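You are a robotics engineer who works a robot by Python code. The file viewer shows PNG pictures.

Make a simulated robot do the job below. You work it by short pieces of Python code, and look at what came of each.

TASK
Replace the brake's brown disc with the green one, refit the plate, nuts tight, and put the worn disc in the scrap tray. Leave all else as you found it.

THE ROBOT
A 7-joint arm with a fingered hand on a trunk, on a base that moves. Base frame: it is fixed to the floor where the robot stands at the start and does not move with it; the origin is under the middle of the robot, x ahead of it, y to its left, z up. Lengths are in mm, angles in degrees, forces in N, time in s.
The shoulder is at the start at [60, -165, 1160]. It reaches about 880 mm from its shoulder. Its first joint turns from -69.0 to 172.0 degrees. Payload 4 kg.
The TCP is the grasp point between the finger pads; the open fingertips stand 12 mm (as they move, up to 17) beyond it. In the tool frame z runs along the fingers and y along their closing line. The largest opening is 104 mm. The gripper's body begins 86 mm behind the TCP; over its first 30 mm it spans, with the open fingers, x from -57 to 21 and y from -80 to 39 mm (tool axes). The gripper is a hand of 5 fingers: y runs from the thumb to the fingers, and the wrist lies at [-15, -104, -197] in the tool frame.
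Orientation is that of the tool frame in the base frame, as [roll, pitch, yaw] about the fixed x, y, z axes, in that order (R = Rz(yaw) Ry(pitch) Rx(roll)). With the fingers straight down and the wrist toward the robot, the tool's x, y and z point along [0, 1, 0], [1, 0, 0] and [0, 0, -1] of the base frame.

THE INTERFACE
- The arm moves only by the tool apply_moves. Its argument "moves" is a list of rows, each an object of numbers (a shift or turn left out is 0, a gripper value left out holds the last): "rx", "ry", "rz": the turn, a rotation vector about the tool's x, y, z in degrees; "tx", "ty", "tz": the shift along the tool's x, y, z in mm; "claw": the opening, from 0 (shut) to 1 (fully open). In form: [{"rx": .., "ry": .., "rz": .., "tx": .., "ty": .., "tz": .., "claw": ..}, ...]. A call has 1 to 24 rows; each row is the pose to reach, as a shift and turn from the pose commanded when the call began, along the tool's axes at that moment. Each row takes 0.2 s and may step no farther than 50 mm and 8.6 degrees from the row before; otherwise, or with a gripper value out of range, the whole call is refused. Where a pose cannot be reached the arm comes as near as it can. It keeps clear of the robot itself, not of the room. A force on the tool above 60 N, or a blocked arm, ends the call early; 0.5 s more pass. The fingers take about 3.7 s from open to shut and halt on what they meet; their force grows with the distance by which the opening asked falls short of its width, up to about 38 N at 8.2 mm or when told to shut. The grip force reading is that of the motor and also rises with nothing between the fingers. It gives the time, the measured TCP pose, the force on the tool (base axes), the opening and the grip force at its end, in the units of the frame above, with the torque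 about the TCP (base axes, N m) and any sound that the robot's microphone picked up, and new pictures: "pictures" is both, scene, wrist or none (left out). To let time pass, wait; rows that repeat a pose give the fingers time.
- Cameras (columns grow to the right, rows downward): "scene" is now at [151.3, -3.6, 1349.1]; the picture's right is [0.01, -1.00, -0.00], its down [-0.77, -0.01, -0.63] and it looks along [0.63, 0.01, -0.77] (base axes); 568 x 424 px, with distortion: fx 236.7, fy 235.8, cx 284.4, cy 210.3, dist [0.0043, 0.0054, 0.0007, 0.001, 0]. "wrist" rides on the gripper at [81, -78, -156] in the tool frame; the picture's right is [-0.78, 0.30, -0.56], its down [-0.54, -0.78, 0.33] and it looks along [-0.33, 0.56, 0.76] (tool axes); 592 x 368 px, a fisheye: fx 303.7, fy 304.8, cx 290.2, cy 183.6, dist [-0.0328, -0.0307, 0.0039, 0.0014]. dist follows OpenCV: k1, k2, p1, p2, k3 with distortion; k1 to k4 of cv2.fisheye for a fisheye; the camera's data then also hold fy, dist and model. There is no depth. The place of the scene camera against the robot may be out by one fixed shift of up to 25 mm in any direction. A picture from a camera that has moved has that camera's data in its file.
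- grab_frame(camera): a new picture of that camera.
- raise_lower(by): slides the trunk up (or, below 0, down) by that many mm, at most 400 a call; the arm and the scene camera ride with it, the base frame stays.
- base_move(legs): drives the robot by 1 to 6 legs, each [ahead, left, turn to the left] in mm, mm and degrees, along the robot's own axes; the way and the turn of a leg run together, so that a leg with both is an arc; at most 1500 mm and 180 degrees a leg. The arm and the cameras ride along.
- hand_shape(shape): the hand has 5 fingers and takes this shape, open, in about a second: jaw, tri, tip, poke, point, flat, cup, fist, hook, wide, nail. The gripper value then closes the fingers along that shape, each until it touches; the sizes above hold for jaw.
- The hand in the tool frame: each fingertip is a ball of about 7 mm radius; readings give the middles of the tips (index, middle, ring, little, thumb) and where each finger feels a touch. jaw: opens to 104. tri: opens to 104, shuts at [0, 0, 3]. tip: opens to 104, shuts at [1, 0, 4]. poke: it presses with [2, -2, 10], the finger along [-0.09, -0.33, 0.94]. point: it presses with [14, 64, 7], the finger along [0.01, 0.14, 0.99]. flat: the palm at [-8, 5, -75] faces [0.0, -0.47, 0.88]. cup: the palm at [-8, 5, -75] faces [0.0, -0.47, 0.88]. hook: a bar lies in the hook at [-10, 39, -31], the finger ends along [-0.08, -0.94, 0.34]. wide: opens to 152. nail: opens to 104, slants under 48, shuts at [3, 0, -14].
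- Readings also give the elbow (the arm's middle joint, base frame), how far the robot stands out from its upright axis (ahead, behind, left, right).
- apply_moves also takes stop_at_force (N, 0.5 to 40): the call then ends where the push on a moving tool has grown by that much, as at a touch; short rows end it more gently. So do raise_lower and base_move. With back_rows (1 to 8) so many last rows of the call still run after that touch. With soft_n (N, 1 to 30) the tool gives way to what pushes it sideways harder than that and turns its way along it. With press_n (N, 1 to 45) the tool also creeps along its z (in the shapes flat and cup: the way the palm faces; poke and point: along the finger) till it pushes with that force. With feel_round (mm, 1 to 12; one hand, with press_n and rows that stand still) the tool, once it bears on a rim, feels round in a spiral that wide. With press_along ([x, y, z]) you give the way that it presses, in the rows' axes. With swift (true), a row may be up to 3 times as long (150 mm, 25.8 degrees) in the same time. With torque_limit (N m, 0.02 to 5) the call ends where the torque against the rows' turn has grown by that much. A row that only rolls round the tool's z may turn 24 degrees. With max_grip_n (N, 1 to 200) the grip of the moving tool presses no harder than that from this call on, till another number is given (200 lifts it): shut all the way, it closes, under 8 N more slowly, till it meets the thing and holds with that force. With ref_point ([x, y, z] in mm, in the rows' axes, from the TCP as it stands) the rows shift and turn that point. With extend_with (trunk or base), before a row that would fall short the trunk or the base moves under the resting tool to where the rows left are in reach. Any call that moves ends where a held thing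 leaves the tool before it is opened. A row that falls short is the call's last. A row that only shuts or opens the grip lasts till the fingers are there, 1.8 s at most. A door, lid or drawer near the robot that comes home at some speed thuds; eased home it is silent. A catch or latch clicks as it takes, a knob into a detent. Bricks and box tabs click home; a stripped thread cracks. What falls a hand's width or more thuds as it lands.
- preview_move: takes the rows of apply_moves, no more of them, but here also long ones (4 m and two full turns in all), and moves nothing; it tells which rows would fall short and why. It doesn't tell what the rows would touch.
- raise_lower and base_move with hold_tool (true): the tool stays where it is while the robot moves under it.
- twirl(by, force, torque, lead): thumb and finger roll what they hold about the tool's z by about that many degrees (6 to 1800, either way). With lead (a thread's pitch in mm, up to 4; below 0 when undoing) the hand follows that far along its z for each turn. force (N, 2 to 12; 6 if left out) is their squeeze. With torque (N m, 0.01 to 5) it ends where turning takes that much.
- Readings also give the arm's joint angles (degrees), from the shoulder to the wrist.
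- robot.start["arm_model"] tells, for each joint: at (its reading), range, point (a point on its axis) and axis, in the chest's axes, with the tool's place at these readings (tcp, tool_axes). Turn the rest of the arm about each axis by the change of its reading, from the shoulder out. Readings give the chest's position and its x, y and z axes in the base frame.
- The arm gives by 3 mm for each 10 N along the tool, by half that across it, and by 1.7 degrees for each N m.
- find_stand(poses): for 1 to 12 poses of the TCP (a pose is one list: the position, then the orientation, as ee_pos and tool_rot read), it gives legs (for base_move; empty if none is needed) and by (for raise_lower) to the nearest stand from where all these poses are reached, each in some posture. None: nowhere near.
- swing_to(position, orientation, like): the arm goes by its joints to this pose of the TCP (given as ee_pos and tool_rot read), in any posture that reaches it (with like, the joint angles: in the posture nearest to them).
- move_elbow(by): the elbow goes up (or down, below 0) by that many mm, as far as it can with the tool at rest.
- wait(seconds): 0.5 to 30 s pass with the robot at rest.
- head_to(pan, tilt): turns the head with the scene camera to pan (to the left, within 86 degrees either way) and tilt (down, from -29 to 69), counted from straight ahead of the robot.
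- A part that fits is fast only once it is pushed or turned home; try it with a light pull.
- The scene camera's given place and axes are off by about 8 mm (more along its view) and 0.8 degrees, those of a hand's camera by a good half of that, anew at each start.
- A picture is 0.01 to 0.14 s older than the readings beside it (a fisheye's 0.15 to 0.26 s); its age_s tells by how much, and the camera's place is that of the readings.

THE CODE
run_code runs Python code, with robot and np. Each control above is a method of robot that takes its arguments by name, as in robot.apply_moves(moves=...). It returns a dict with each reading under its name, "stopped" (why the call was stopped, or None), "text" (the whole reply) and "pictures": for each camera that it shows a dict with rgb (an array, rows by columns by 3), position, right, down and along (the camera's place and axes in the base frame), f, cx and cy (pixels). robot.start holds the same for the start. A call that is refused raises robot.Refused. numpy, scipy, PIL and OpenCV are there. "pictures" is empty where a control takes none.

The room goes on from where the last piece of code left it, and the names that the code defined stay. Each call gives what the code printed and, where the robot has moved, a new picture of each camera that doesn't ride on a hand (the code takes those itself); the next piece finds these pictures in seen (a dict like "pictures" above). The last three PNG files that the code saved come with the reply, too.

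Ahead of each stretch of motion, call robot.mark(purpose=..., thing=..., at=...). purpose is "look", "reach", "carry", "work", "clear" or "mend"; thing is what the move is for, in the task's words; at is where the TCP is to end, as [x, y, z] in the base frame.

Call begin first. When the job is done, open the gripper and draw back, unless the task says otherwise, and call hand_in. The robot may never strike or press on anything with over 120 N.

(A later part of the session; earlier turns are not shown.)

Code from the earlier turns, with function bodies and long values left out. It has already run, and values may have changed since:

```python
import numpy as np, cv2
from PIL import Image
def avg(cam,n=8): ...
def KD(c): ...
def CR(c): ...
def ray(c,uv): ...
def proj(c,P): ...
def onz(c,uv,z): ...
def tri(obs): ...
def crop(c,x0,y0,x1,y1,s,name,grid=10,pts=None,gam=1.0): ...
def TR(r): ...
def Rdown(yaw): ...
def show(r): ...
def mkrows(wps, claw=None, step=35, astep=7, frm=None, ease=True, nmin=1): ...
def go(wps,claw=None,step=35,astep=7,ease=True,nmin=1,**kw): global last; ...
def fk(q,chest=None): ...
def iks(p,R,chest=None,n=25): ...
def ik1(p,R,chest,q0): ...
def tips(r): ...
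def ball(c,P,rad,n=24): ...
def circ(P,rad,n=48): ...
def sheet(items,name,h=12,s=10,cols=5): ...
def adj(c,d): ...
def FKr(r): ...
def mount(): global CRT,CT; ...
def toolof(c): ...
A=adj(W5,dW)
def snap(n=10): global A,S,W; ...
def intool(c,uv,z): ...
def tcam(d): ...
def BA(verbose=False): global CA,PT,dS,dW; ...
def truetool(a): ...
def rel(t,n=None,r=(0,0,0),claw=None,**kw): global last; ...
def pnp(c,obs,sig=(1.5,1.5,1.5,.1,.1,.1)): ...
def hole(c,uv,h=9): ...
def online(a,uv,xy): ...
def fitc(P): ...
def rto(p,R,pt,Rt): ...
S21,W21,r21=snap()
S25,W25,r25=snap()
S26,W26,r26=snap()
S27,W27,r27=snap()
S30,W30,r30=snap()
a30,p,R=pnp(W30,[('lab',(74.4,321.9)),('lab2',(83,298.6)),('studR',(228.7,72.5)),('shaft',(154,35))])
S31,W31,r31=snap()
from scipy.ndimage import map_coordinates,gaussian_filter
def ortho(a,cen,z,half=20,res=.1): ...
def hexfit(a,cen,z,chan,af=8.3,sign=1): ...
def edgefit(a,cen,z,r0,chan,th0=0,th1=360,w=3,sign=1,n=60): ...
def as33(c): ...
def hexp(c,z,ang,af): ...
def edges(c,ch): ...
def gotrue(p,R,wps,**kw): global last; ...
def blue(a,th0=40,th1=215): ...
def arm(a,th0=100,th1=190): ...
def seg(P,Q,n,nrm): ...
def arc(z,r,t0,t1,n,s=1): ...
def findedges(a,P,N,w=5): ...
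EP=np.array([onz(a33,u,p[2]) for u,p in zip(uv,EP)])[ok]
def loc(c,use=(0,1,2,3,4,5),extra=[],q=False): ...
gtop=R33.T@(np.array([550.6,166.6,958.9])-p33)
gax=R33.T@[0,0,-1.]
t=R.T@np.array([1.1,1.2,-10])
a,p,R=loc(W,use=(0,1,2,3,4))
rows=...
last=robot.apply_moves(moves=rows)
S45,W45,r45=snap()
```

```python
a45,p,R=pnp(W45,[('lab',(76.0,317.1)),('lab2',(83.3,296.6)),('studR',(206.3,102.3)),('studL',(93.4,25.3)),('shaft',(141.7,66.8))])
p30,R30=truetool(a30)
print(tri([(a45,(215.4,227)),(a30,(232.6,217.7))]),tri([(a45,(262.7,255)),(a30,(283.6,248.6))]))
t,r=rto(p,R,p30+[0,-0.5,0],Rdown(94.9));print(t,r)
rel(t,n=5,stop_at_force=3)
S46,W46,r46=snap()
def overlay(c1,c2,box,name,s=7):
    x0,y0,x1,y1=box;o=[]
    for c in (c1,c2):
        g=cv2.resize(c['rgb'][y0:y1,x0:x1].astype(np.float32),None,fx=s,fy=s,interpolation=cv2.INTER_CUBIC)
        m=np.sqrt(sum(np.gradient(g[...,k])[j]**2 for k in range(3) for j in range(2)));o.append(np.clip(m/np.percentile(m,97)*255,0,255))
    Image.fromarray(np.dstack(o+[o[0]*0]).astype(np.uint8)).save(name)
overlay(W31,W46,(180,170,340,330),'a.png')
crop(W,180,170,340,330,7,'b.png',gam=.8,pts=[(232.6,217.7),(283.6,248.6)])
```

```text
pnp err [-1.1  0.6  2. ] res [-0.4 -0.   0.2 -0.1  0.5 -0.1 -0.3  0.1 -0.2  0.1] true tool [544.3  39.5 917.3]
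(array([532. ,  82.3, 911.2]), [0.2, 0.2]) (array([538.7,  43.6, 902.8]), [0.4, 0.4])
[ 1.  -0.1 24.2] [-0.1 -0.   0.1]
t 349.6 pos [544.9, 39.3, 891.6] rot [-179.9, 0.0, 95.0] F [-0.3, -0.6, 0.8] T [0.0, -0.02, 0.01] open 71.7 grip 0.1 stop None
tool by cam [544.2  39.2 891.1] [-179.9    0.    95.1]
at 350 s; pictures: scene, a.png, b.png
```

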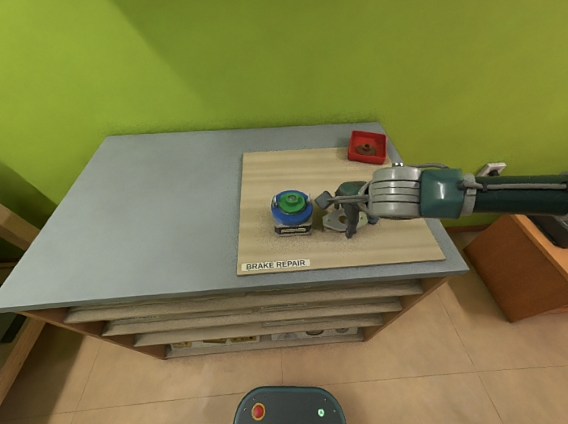

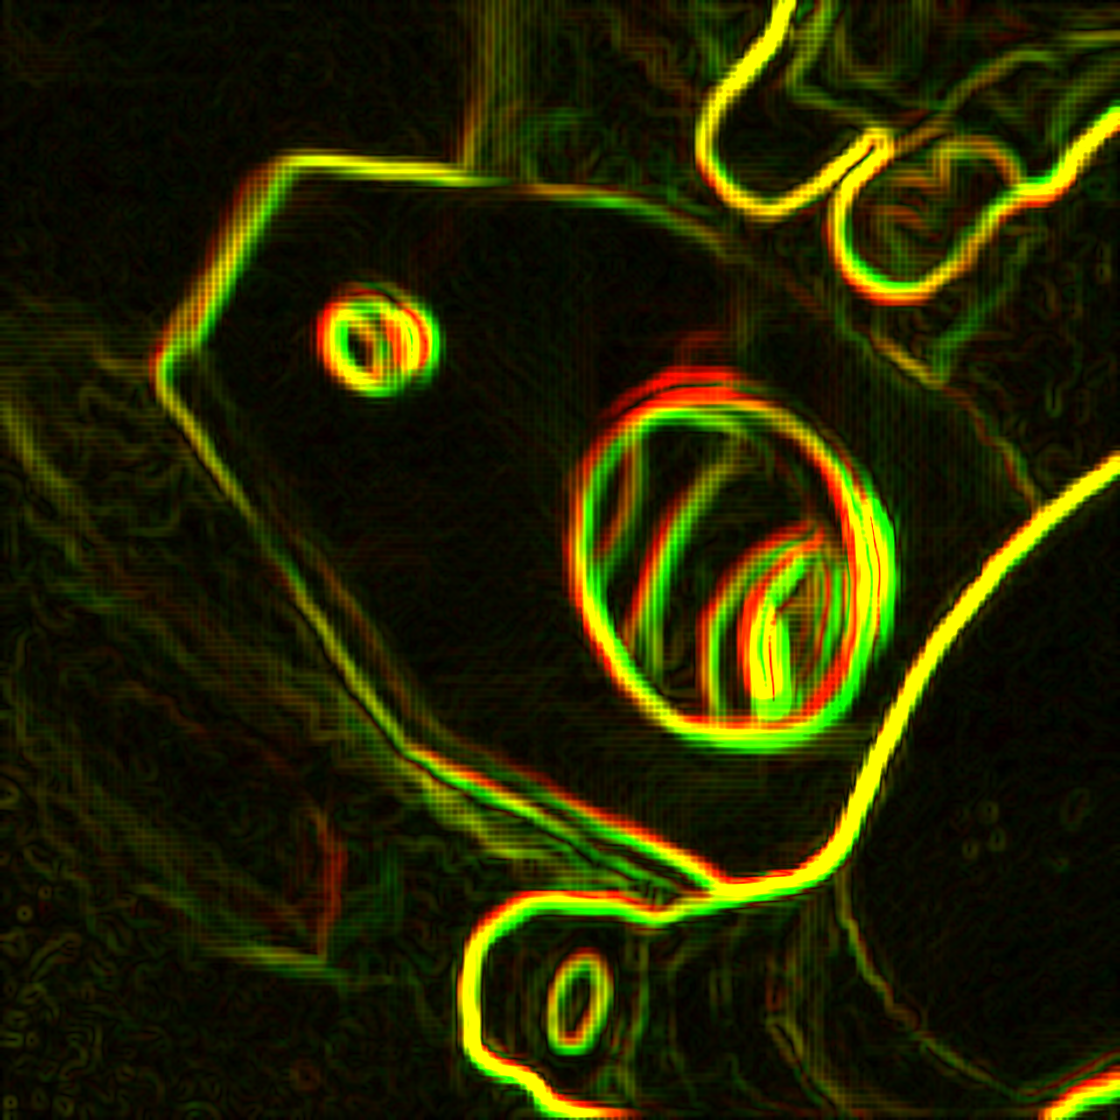

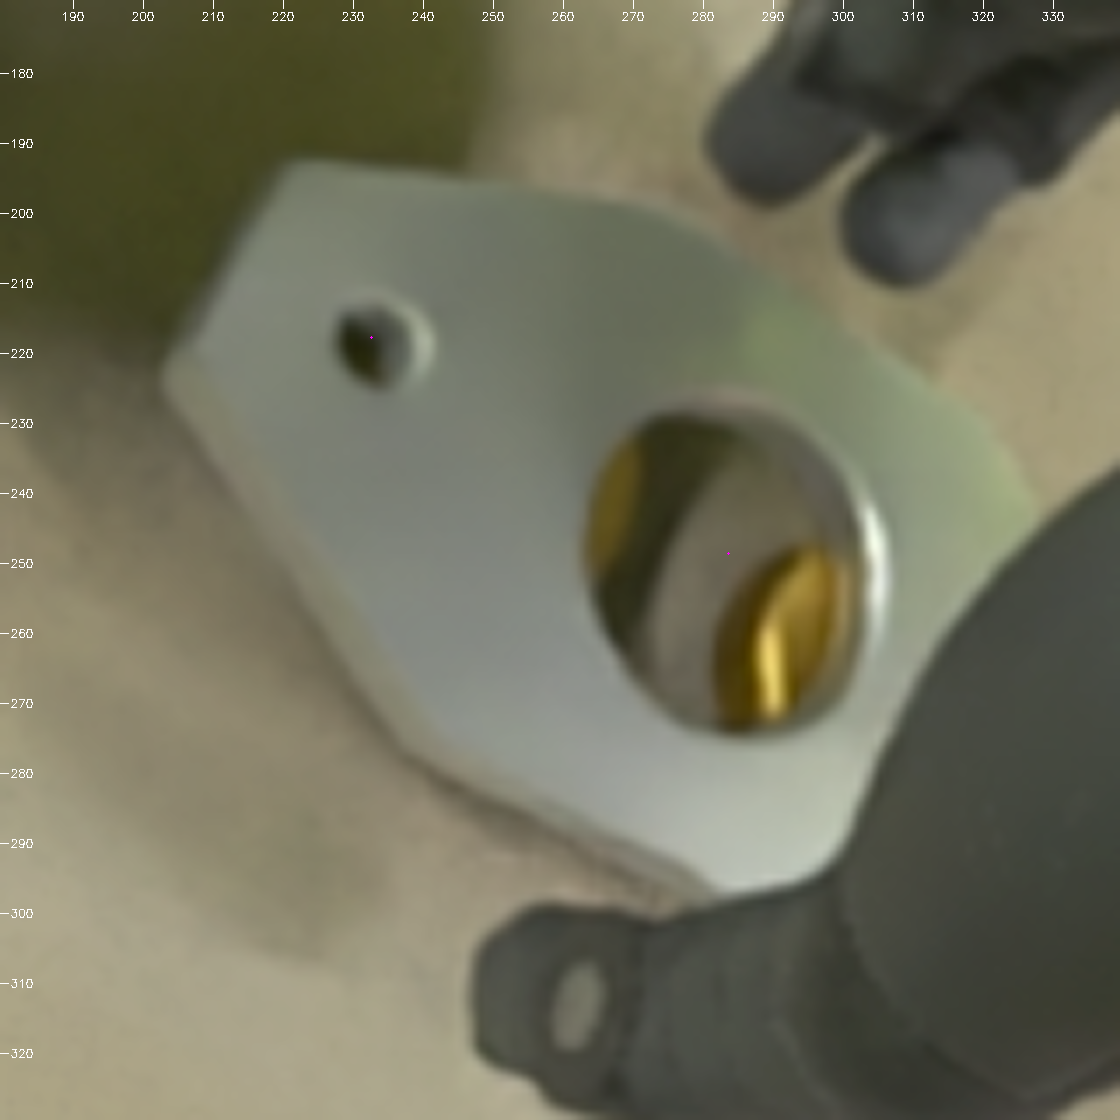

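```python
def track(c0,uv0,c1,uv1=None,h=7,s=8):
    u,v=int(round(uv0[0])),int(round(uv0[1]));uv1=uv0 if uv1 is None else uv1;U,V=int(round(uv1[0])),int(round(uv1[1]))
    up=lambda im:cv2.resize(im.astype(np.float32),None,fx=5,fy=5,interpolation=cv2.INTER_CUBIC)
    T=up(c0['rgb'][v-h:v+h+1,u-h:u+h+1]);I=up(c1['rgb'][V-h-s:V+h+s+1,U-h-s:U+h+s+1])
    m=cv2.matchTemplate(I,T,cv2.TM_CCOEFF_NORMED);y,x=np.unravel_index(m.argmax(),m.shape)
    return np.array(uv0)+[x/5-s+U-u,y/5-s+V-v]
o30=[('lab',(74.4,321.9)),('lab2',(83,298.6)),('studR',(228.7,72.5)),('shaft',(154,35))]
o=[(n,track(W30,uv,W46,h=5 if n=='shaft' else 7)) for n,uv in o30];print(o)
a46,p,R=pnp(W46,o[:3]);print(p-p30)
```

```text
[('lab', array([ 73. , 322.9])), ('lab2', array([ 81.6, 299. ])), ('studR', array([232.9,  69.3])), ('shaft', array([156.6,  31.4]))]
pnp err [ 0.9  1.9 -0.6] res [-0.3 -0.3 -0.1  0.1  0.2  0.2] true tool [544.9  41.2 890.4]
[ 0.8  0.2 -2.6]
at 350 s; pictures: none, as the robot has not moved
```

```python
last=robot.apply_moves(moves=[dict(tz=-1.8,ty=-0.7,claw=0.63),dict(tz=-1.8,ty=-0.7,claw=0.41),dict(tz=-1.8,ty=-0.7,claw=0.41)],max_grip_n=25);print(last['text'])
S47,W47,r47=snap()
overlay(W26,W47,(180,170,340,330),'a.png')
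crop(W,180,170,340,330,7,'b.png',gam=.8,pts=[(232.6,217.7),(283.6,248.6)])
```

```text
time_s: 351.3
ee_pos: [542.3, 39.8, 892.2]
tool_rot: [-179.9, 0.0, 95.0]
contact_force: [-0.1, -0.5, 0.8]
mean force: [-0.09, 0.06, -0.34]
wrist_torque: [0.03, 0.01, 0.01]
opening: 45.7
grasp_force: 20.2
shape: tri
fingertips: [[8.3, 33.3, 4.4], [-9.2, 32.0, 3.9], [-24.9, -7.1, -61.7], [-35.4, -8.2, -67.9], [0.3, -31.9, 3.5]]
touch: [[8.6, 28.5, 4.1], [-8.9, 28.2, 4.3], -, -, [-0.2, -27.9, 3.6]]
joint angles: [101.3, 54.1, -117.4, 125.7, 45.7, -60.8, 82.1]
elbow: [321.1, -261.5, 1200.4]
joints allow a turn about the tool's z of: [110.0, -40.0]
trunk travel left (down, up): [-658.0, 252.0]
robot x, y, heading: [49.1, 172.5, -0.3]
stands out: [562.0, 240.0, 240.0, 506.0]
chest position: [52.8, 166.9, 1163.1]
chest axes: [[1.0, -0.0023, -0.0023], [0.0023, 1.0, 0.0028], [0.0023, -0.0028, 1.0]]
head pan, tilt: [0.8, 50.5]
tool by cam [542.6  40.1 892.6] [-179.9   -0.    94.9]
at 351 s; pictures: scene, a.png, b.png
```

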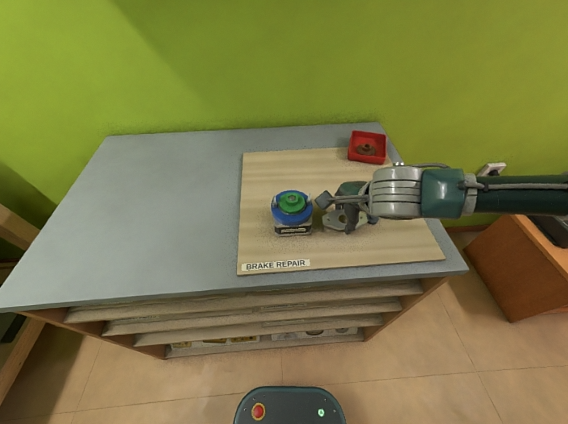

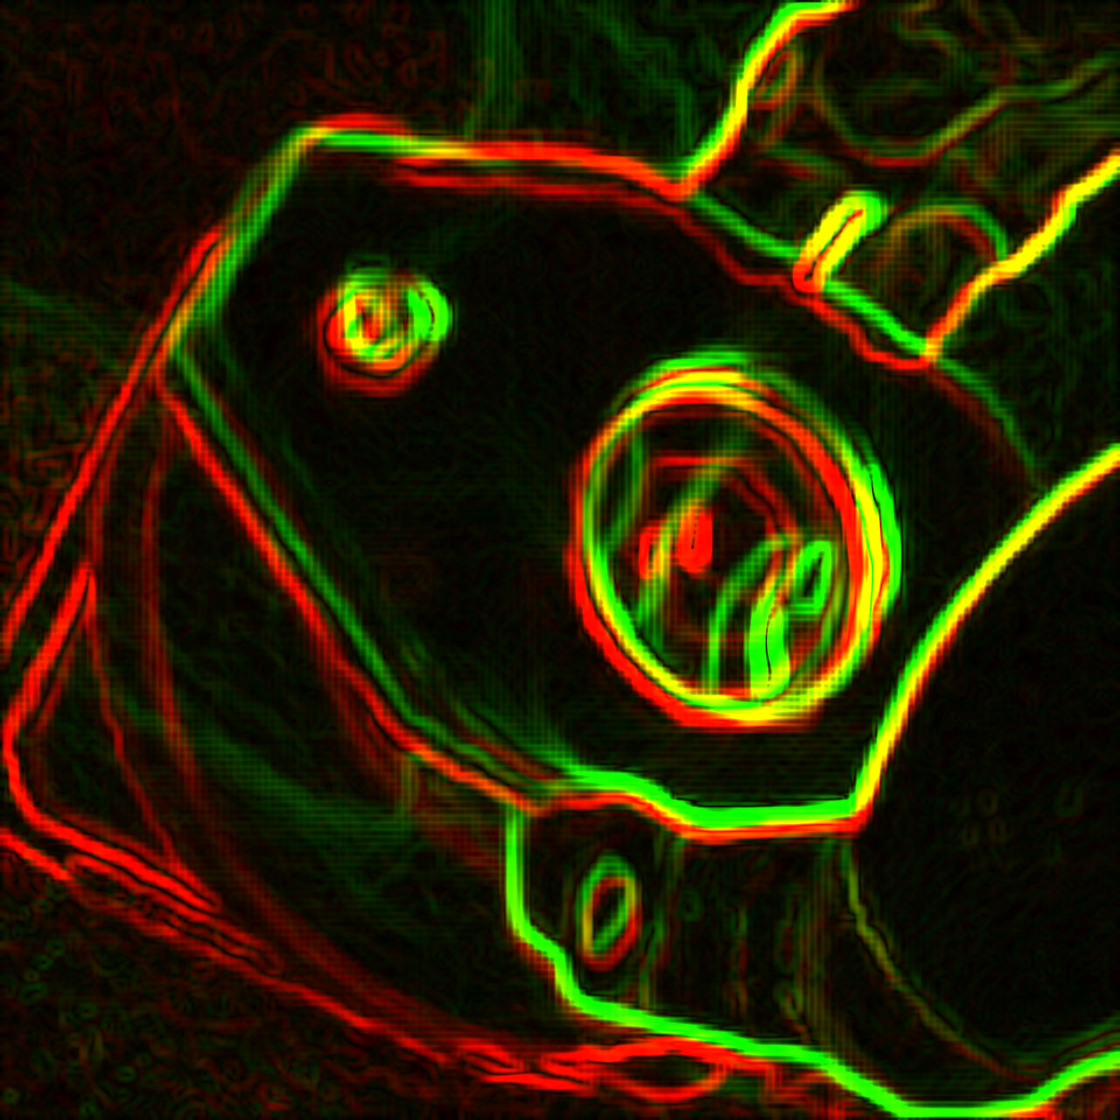

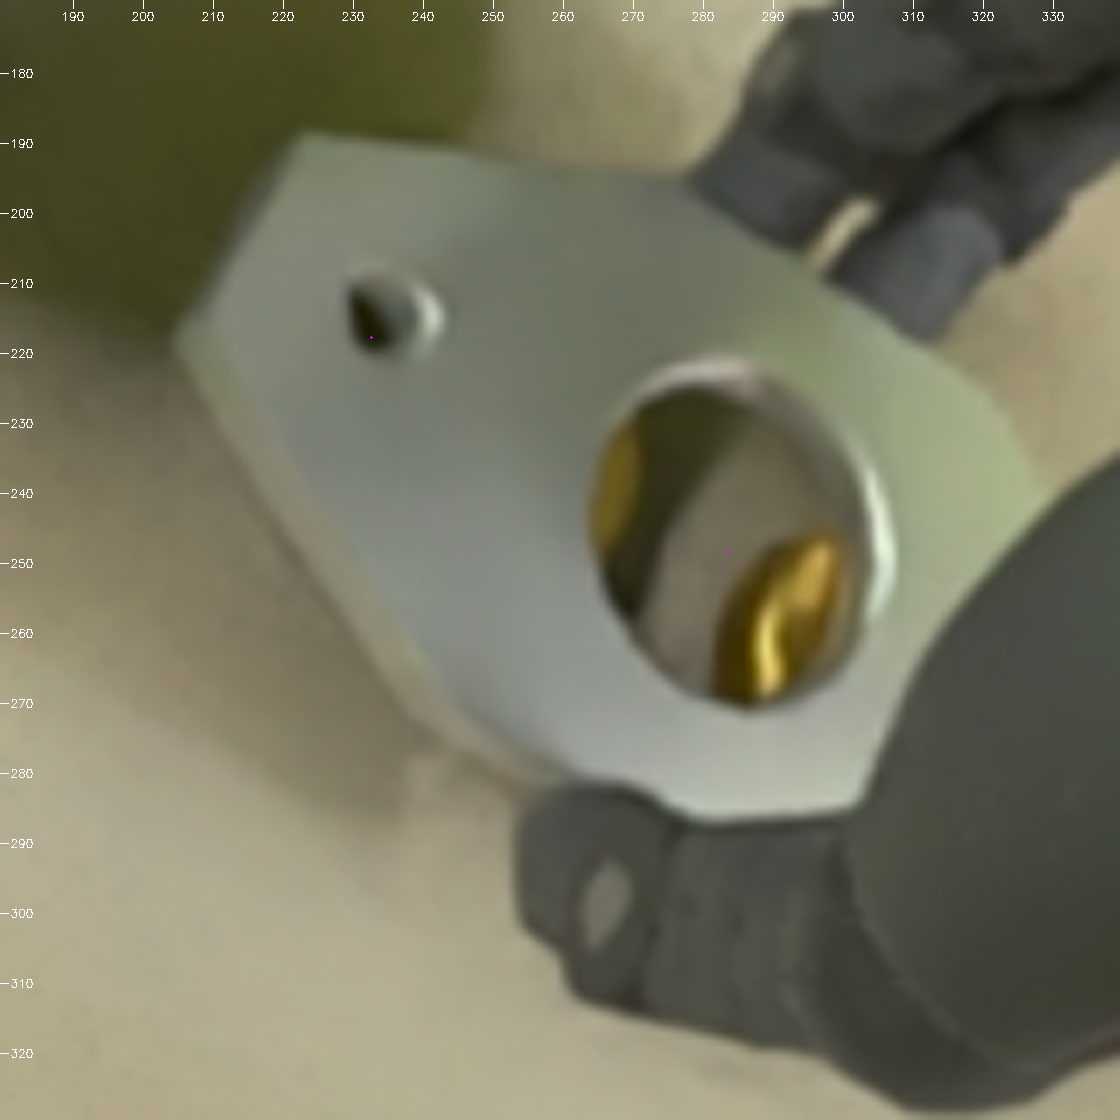

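```python
o=[(n,track(W30,uv,W47)) for n,uv in o30[:3]];a47,p47,R47=pnp(W47,o);print('vs old grip',p47-p30)
robot.mark(purpose='carry',thing='plate',at=[549.7,167,953])
go([([542.5,40,935],None),([543,48,988],None),([548,130,1000],Rdown(95.1)),([549.7,167,994],None),([549.7,167,983],None)],step=18)
S48,W48,r48=snap()
a,p,R=loc(W,use=(0,1,2,4,5))
overlay(W47,W48,(180,170,340,330),'a.png')
crop(W,180,170,340,330,7,'b.png',gam=.8)
crop(S,255,160,395,250,9,'c.png',gam=.8)
```

```text
pnp err [ 1.2  1.1 -1.1] res [-0.2 -0.3  0.1  0.1  0.   0.1] true tool [543.8  41.2 891.4]
vs old grip [-0.3  0.2 -1.6]
t 354.7 pos [550.6, 167.5, 982.2] rot [179.8, -0.1, 95.0] F [-0.7, 0.0, -0.5] T [0.0, 0.0, 0.0] open 47.0 grip 20.6 stop None
tool by cam [550.9 168.  982. ] [179.8   0.   95. ]
loc err [ 0.3 -0.   3.7] n 126 rms 0.23 true [551.6 167.8 986. ] [179.7   0.1  95. ]
at 355 s; pictures: scene, a.png, b.png, c.png
```

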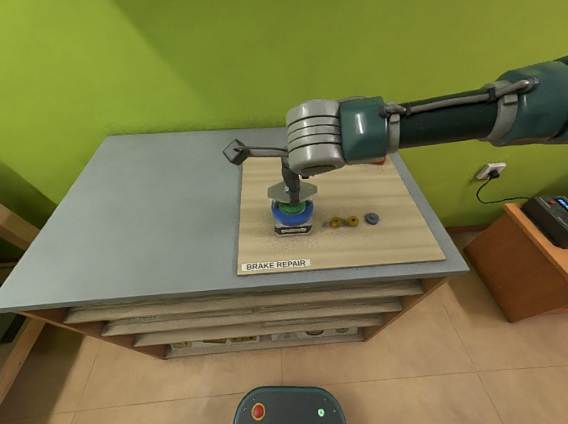

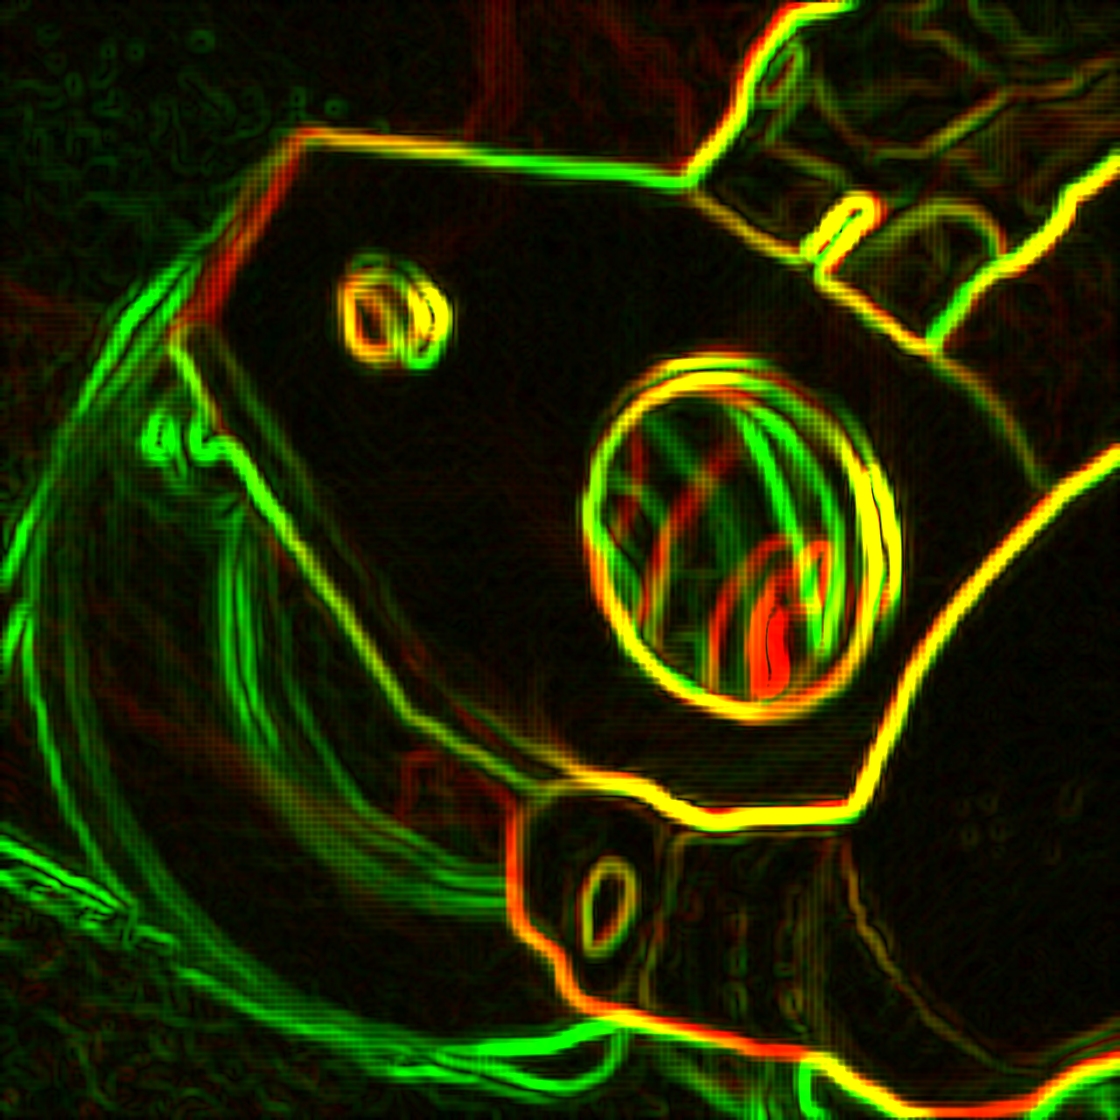

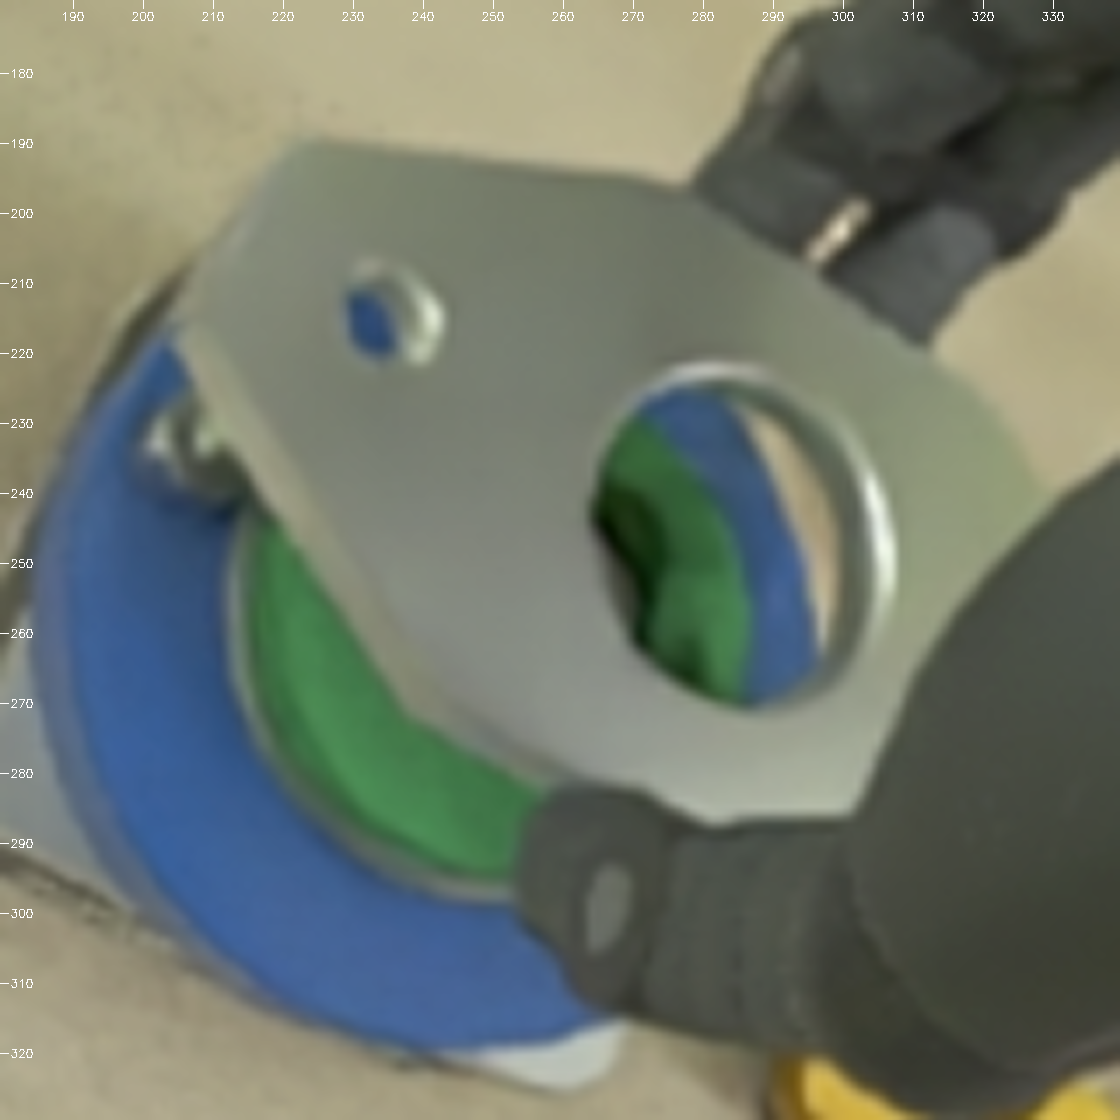

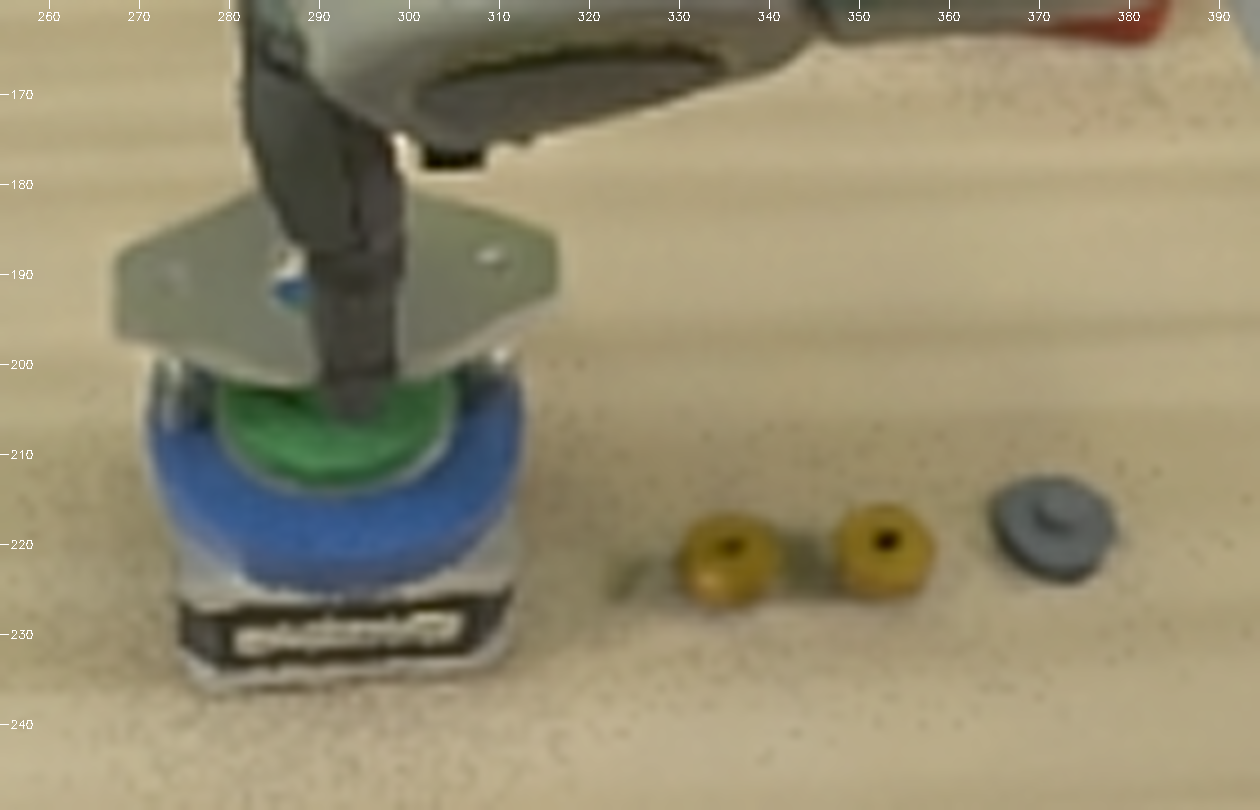

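```python
U=(0,1,2,4,5)
L={k:loc(c,use=U) for k,c in (('25',W25),('26',W26),('27',W27),('48',W48))}
a=L['48'][0]
crop(W48,0,0,400,368,3,'w.png',grid=50,pts=proj(a,EP))
overlay(W27,W48,(130,170,380,368),'a.png',5)
for k,hz,hl,hc in (('26',None,(233,217),(283.8,248.2)),('27',None,(232.8,219.3),(283.7,248.5)),('48',-1.6,(235.8,214.3),(285.8,246.3))):
    a,p,R=L[k];z=p[2]+(955.5-L['25'][1][2])-(hz or 0)
    P=onz(a,[hl,hc],z);print(k,P,np.degrees(np.arctan2(*(P[0]-P[1])[[1,0]])))
```

```text
loc err [-0.5 -0.  -0.8] n 122 rms 0.32 true [551.2 166.9 953.8] [179.7  -0.2  95.2]
loc err [ 0.1 -0.9 -2.5] n 124 rms 0.25 true [551.1 166.9 960.2] [179.7  -0.3  95.3]
loc err [-0.5  0.2 -3.2] n 126 rms 0.23 true [551.1 167.1 988.2] [179.6  -0.2  95.2]
loc err [ 0.3 -0.   3.7] n 126 rms 0.23 true [551.6 167.8 986. ] [179.7   0.1  95. ]
26 [[547.2 204.9 961.9]
 [550.3 166.1 961.9]] 94.52926368365156
27 [[546.  204.4 989.9]
 [550.2 166.2 989.9]] 96.24023184298125
48 [[549.6 205.5 989.3]
 [552.  166.9 989.3]] 93.49732171910054
at 355 s; pictures: w.png, a.png
```

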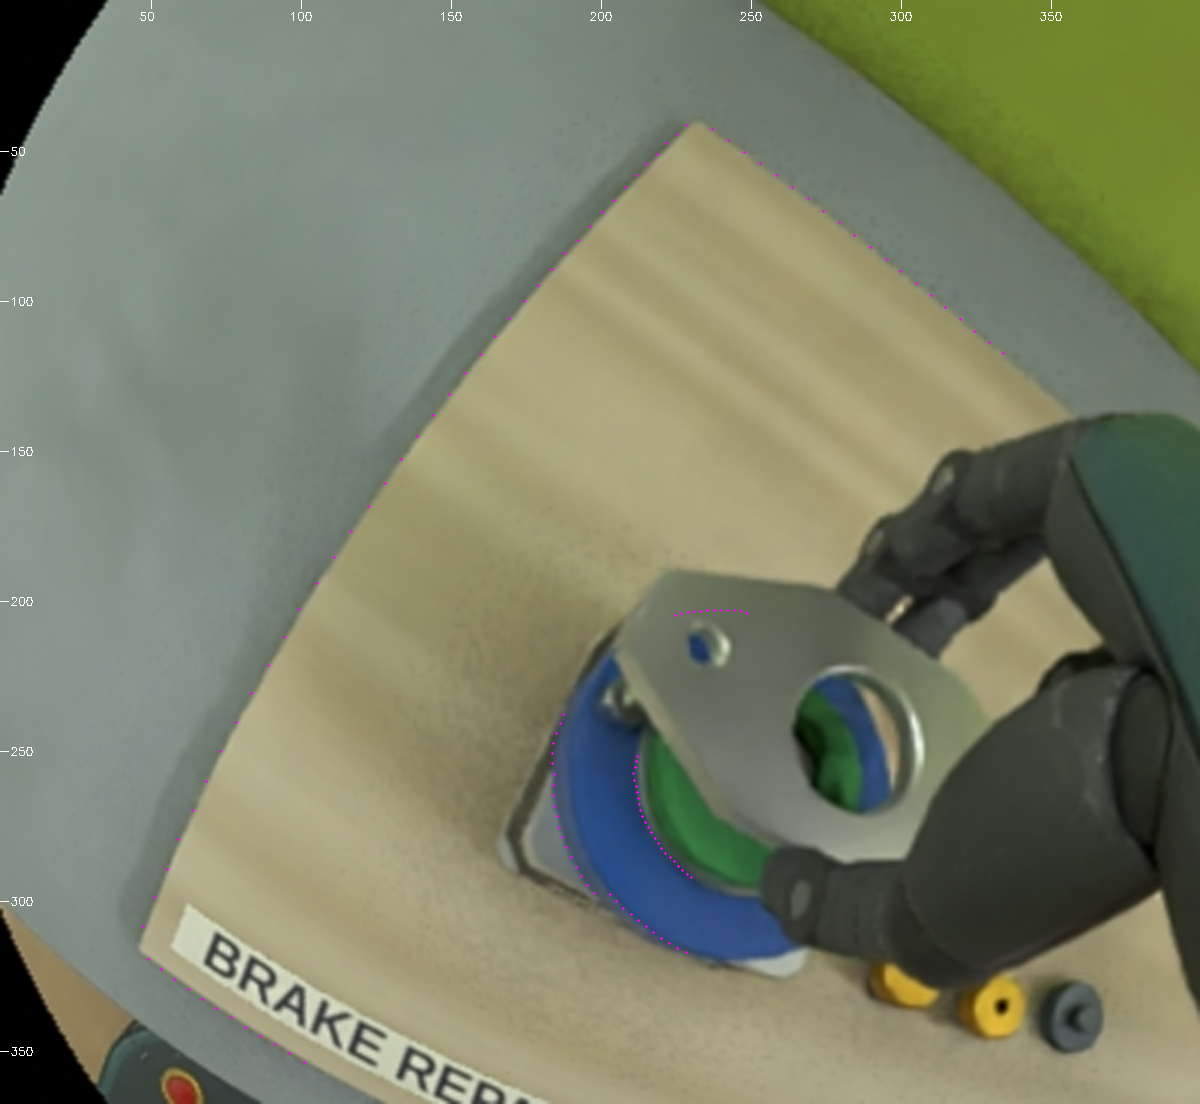

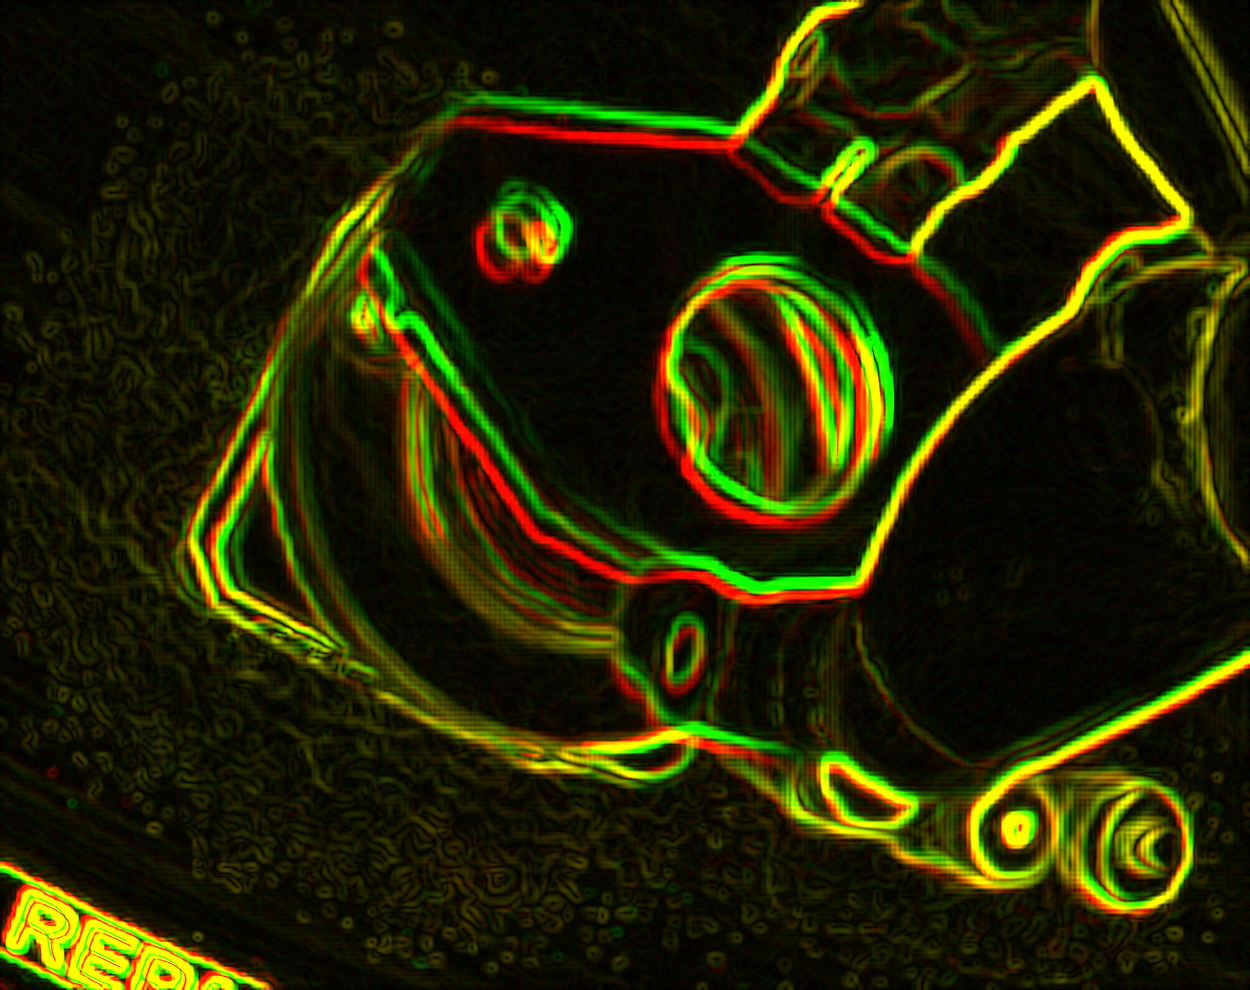

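```python
def platemodel(x,z):
    c,s=np.cos(np.radians(x[2])),np.sin(np.radians(x[2]));ul=np.array([c,s,0]);uw=np.array([s,-c,0]);C=np.array([x[0],x[1],z]);dz=np.array([0,0,-8.])
    q=lambda l,w:C+l*ul+w*uw
    P=[np.linspace(q(53,10.3),q(19.5,28),14),np.linspace(q(19.5,28),q(-19.5,28),14),np.linspace(q(-19.5,28),q(-53,10.3),14),np.linspace(q(53,-10.3),q(19.5,-28),14)+dz,np.linspace(q(19.5,-28),q(-19.5,-28),14)+dz,np.linspace(q(53,-10.3),q(53,10.3),8)+dz,circ(C,15.5,30),circ(q(39,0),4,12)]
    return np.vstack(P)
def linefit(a,z,uv0,uv1,n=14,w=3):
    g=a['rgb'].astype(float);uv0=np.array(uv0,float);uv1=np.array(uv1,float);t=(uv1-uv0)/np.linalg.norm(uv1-uv0);nn=np.array([-t[1],t[0]]);s=np.arange(-w,w,.1);o=[]
    for u in np.linspace(uv0,uv1,n):
        Q=u+s[:,None]*nn;m=sum(np.gradient(gaussian_filter(map_coordinates(g[...,k],[Q[:,1],Q[:,0]],order=1),6))**2 for k in range(3));o.append(Q[m.argmax()])
    P=onz(a,np.array(o),z)[:,:2];d=np.linalg.svd(P-P.mean(0))[2][0];return round(float(np.degrees(np.arctan2(d[1],d[0]))%180),1)
a48=L['48'][0];a47b=dict(a48,rgb=W47['rgb'])
for a in (a48,a47b): print(linefit(a,989.3,(227,189.7),(275,196)),linefit(a,989.3,(281,198),(314,220.5)),linefit(a,981.3,(207,223),(236,269)))
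a,_,_=loc(W21);print('rest',linefit(a,955.5,(232,195.5),(264,198.3)),linefit(a,955.5,(272,201),(301,220)),linefit(a,947.5,(201,229),(230,271)))
print(onz(a,[(229,218.2),(278.8,248.8)],955.5))
a=L['26'][0];print('26',linefit(a,961.9,(238,194),(273,198.5)),linefit(a,953.9,(204,227),(228,262)))
crop(W48,190,175,335,295,9,'b.png',gam=.8,pts=proj(a48,platemodel([552,166.9,93.5],989.3)))
a,_,_=loc(W21,q=True);crop(W21,190,175,335,305,9,'a.png',gam=.8,pts=proj(a,platemodel([551,167,95.1],955.5)))
```

```text
122.5 94.3 66.2
123.8 94.9 65.8
loc err [-0.2  0.3 -0.4] n 136 rms 0.28 true [552.  165.9 957.4] [179.7  -0.2  95.2]
rest 124.1 96.0 66.3
[[547.7 204.9 955.5]
 [550.6 166.5 955.5]]
26 122.5 66.1
at 355 s; pictures: b.png, a.png
```

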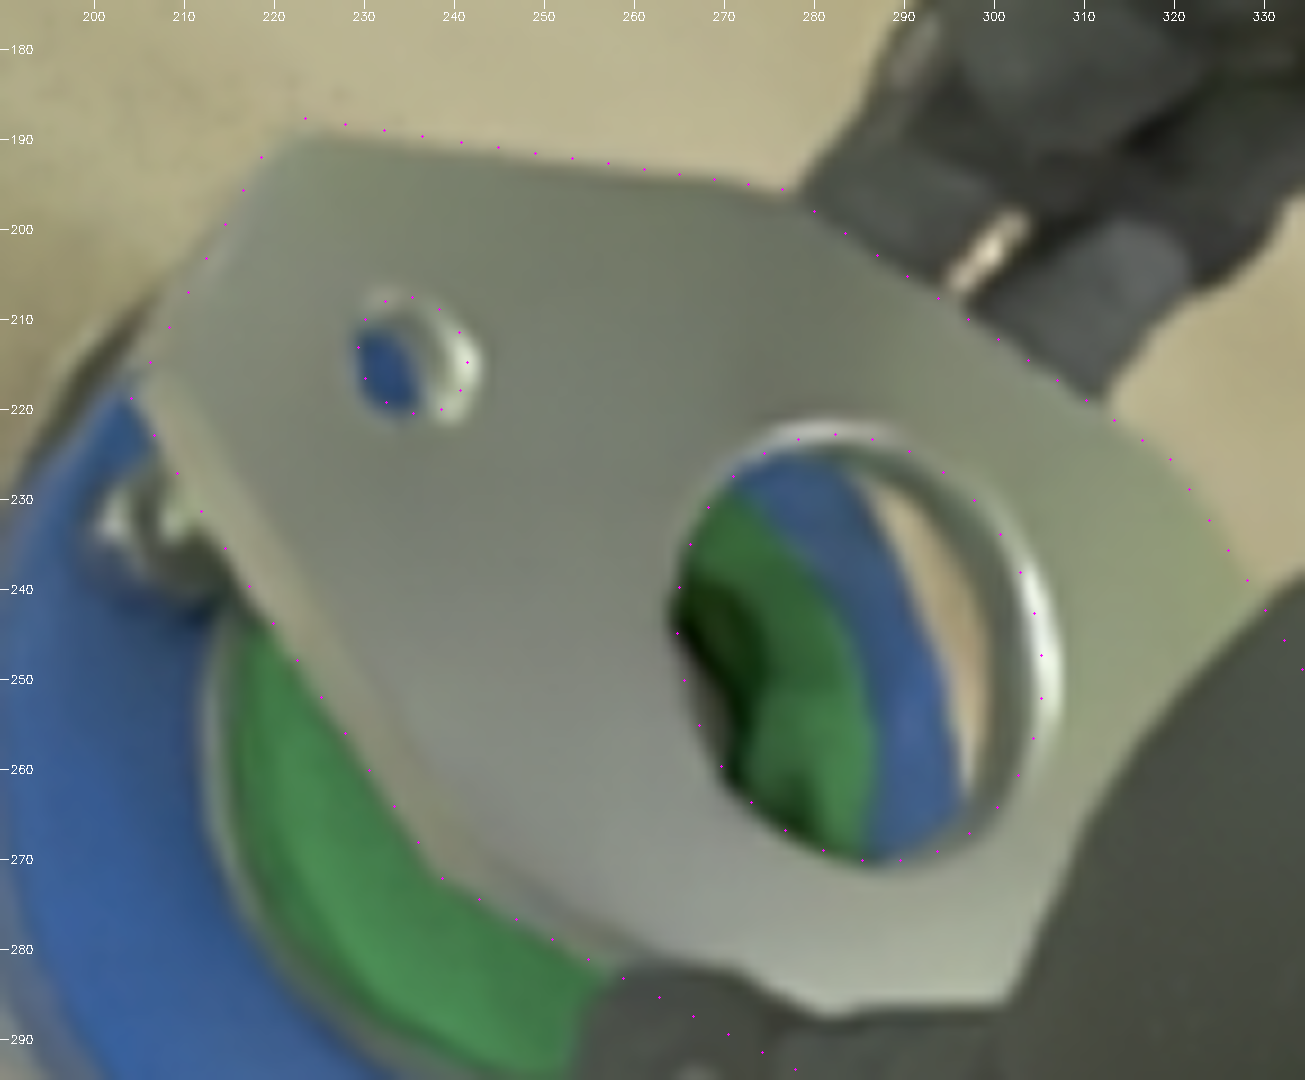

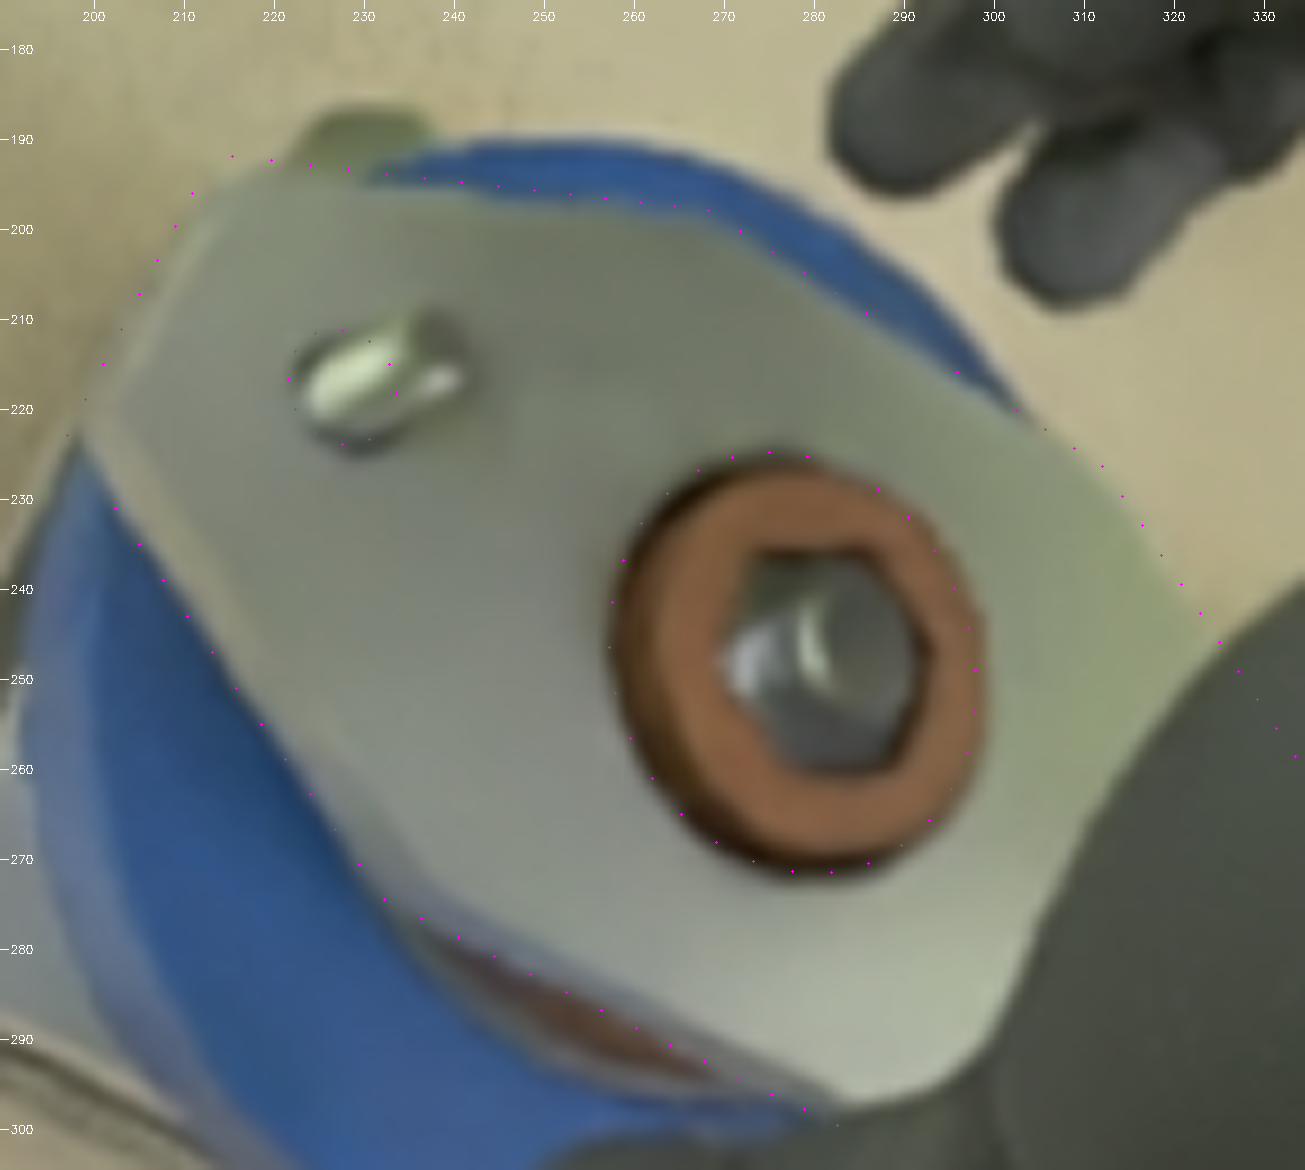

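```python
a,p,R=L['48'];pc=R.T@(np.array([552.1,167.0,989.3])-p);pdir=R.T@np.array([np.cos(np.radians(94.2)),np.sin(np.radians(94.2)),0])
def platenow():
    a,p,R=loc(W,use=U);c=p+R@pc;d=R@pdir;y=np.degrees(np.arctan2(d[1],d[0]));print('plate',c,round(y,2));return a,p,R,c,y
rel(R.T@np.array([-1.4,-0.5,-8]),n=3,r=(0,0,-1.0),stop_at_force=2.5)
S49,W49,r49=snap();a,p,R,c,y=platenow()
crop(W,180,170,340,330,7,'b.png',gam=.8)
```

```text
t 355.6 pos [550.9, 166.4, 975.0] rot [179.8, -0.2, 95.8] F [-0.1, 0.3, -1.1] T [0.01, 0.03, 0.02] open 47.0 grip 20.7 stop None
tool by cam [550.3 166.1 974.2] [179.8   0.   95.8]
loc err [0.4 1.4 2. ] n 126 rms 0.25 true [550.6 167.4 976.2] [179.8   0.   95.7]
plate [551.2 166.6 979.5] 94.91
at 356 s; pictures: scene, b.png
```

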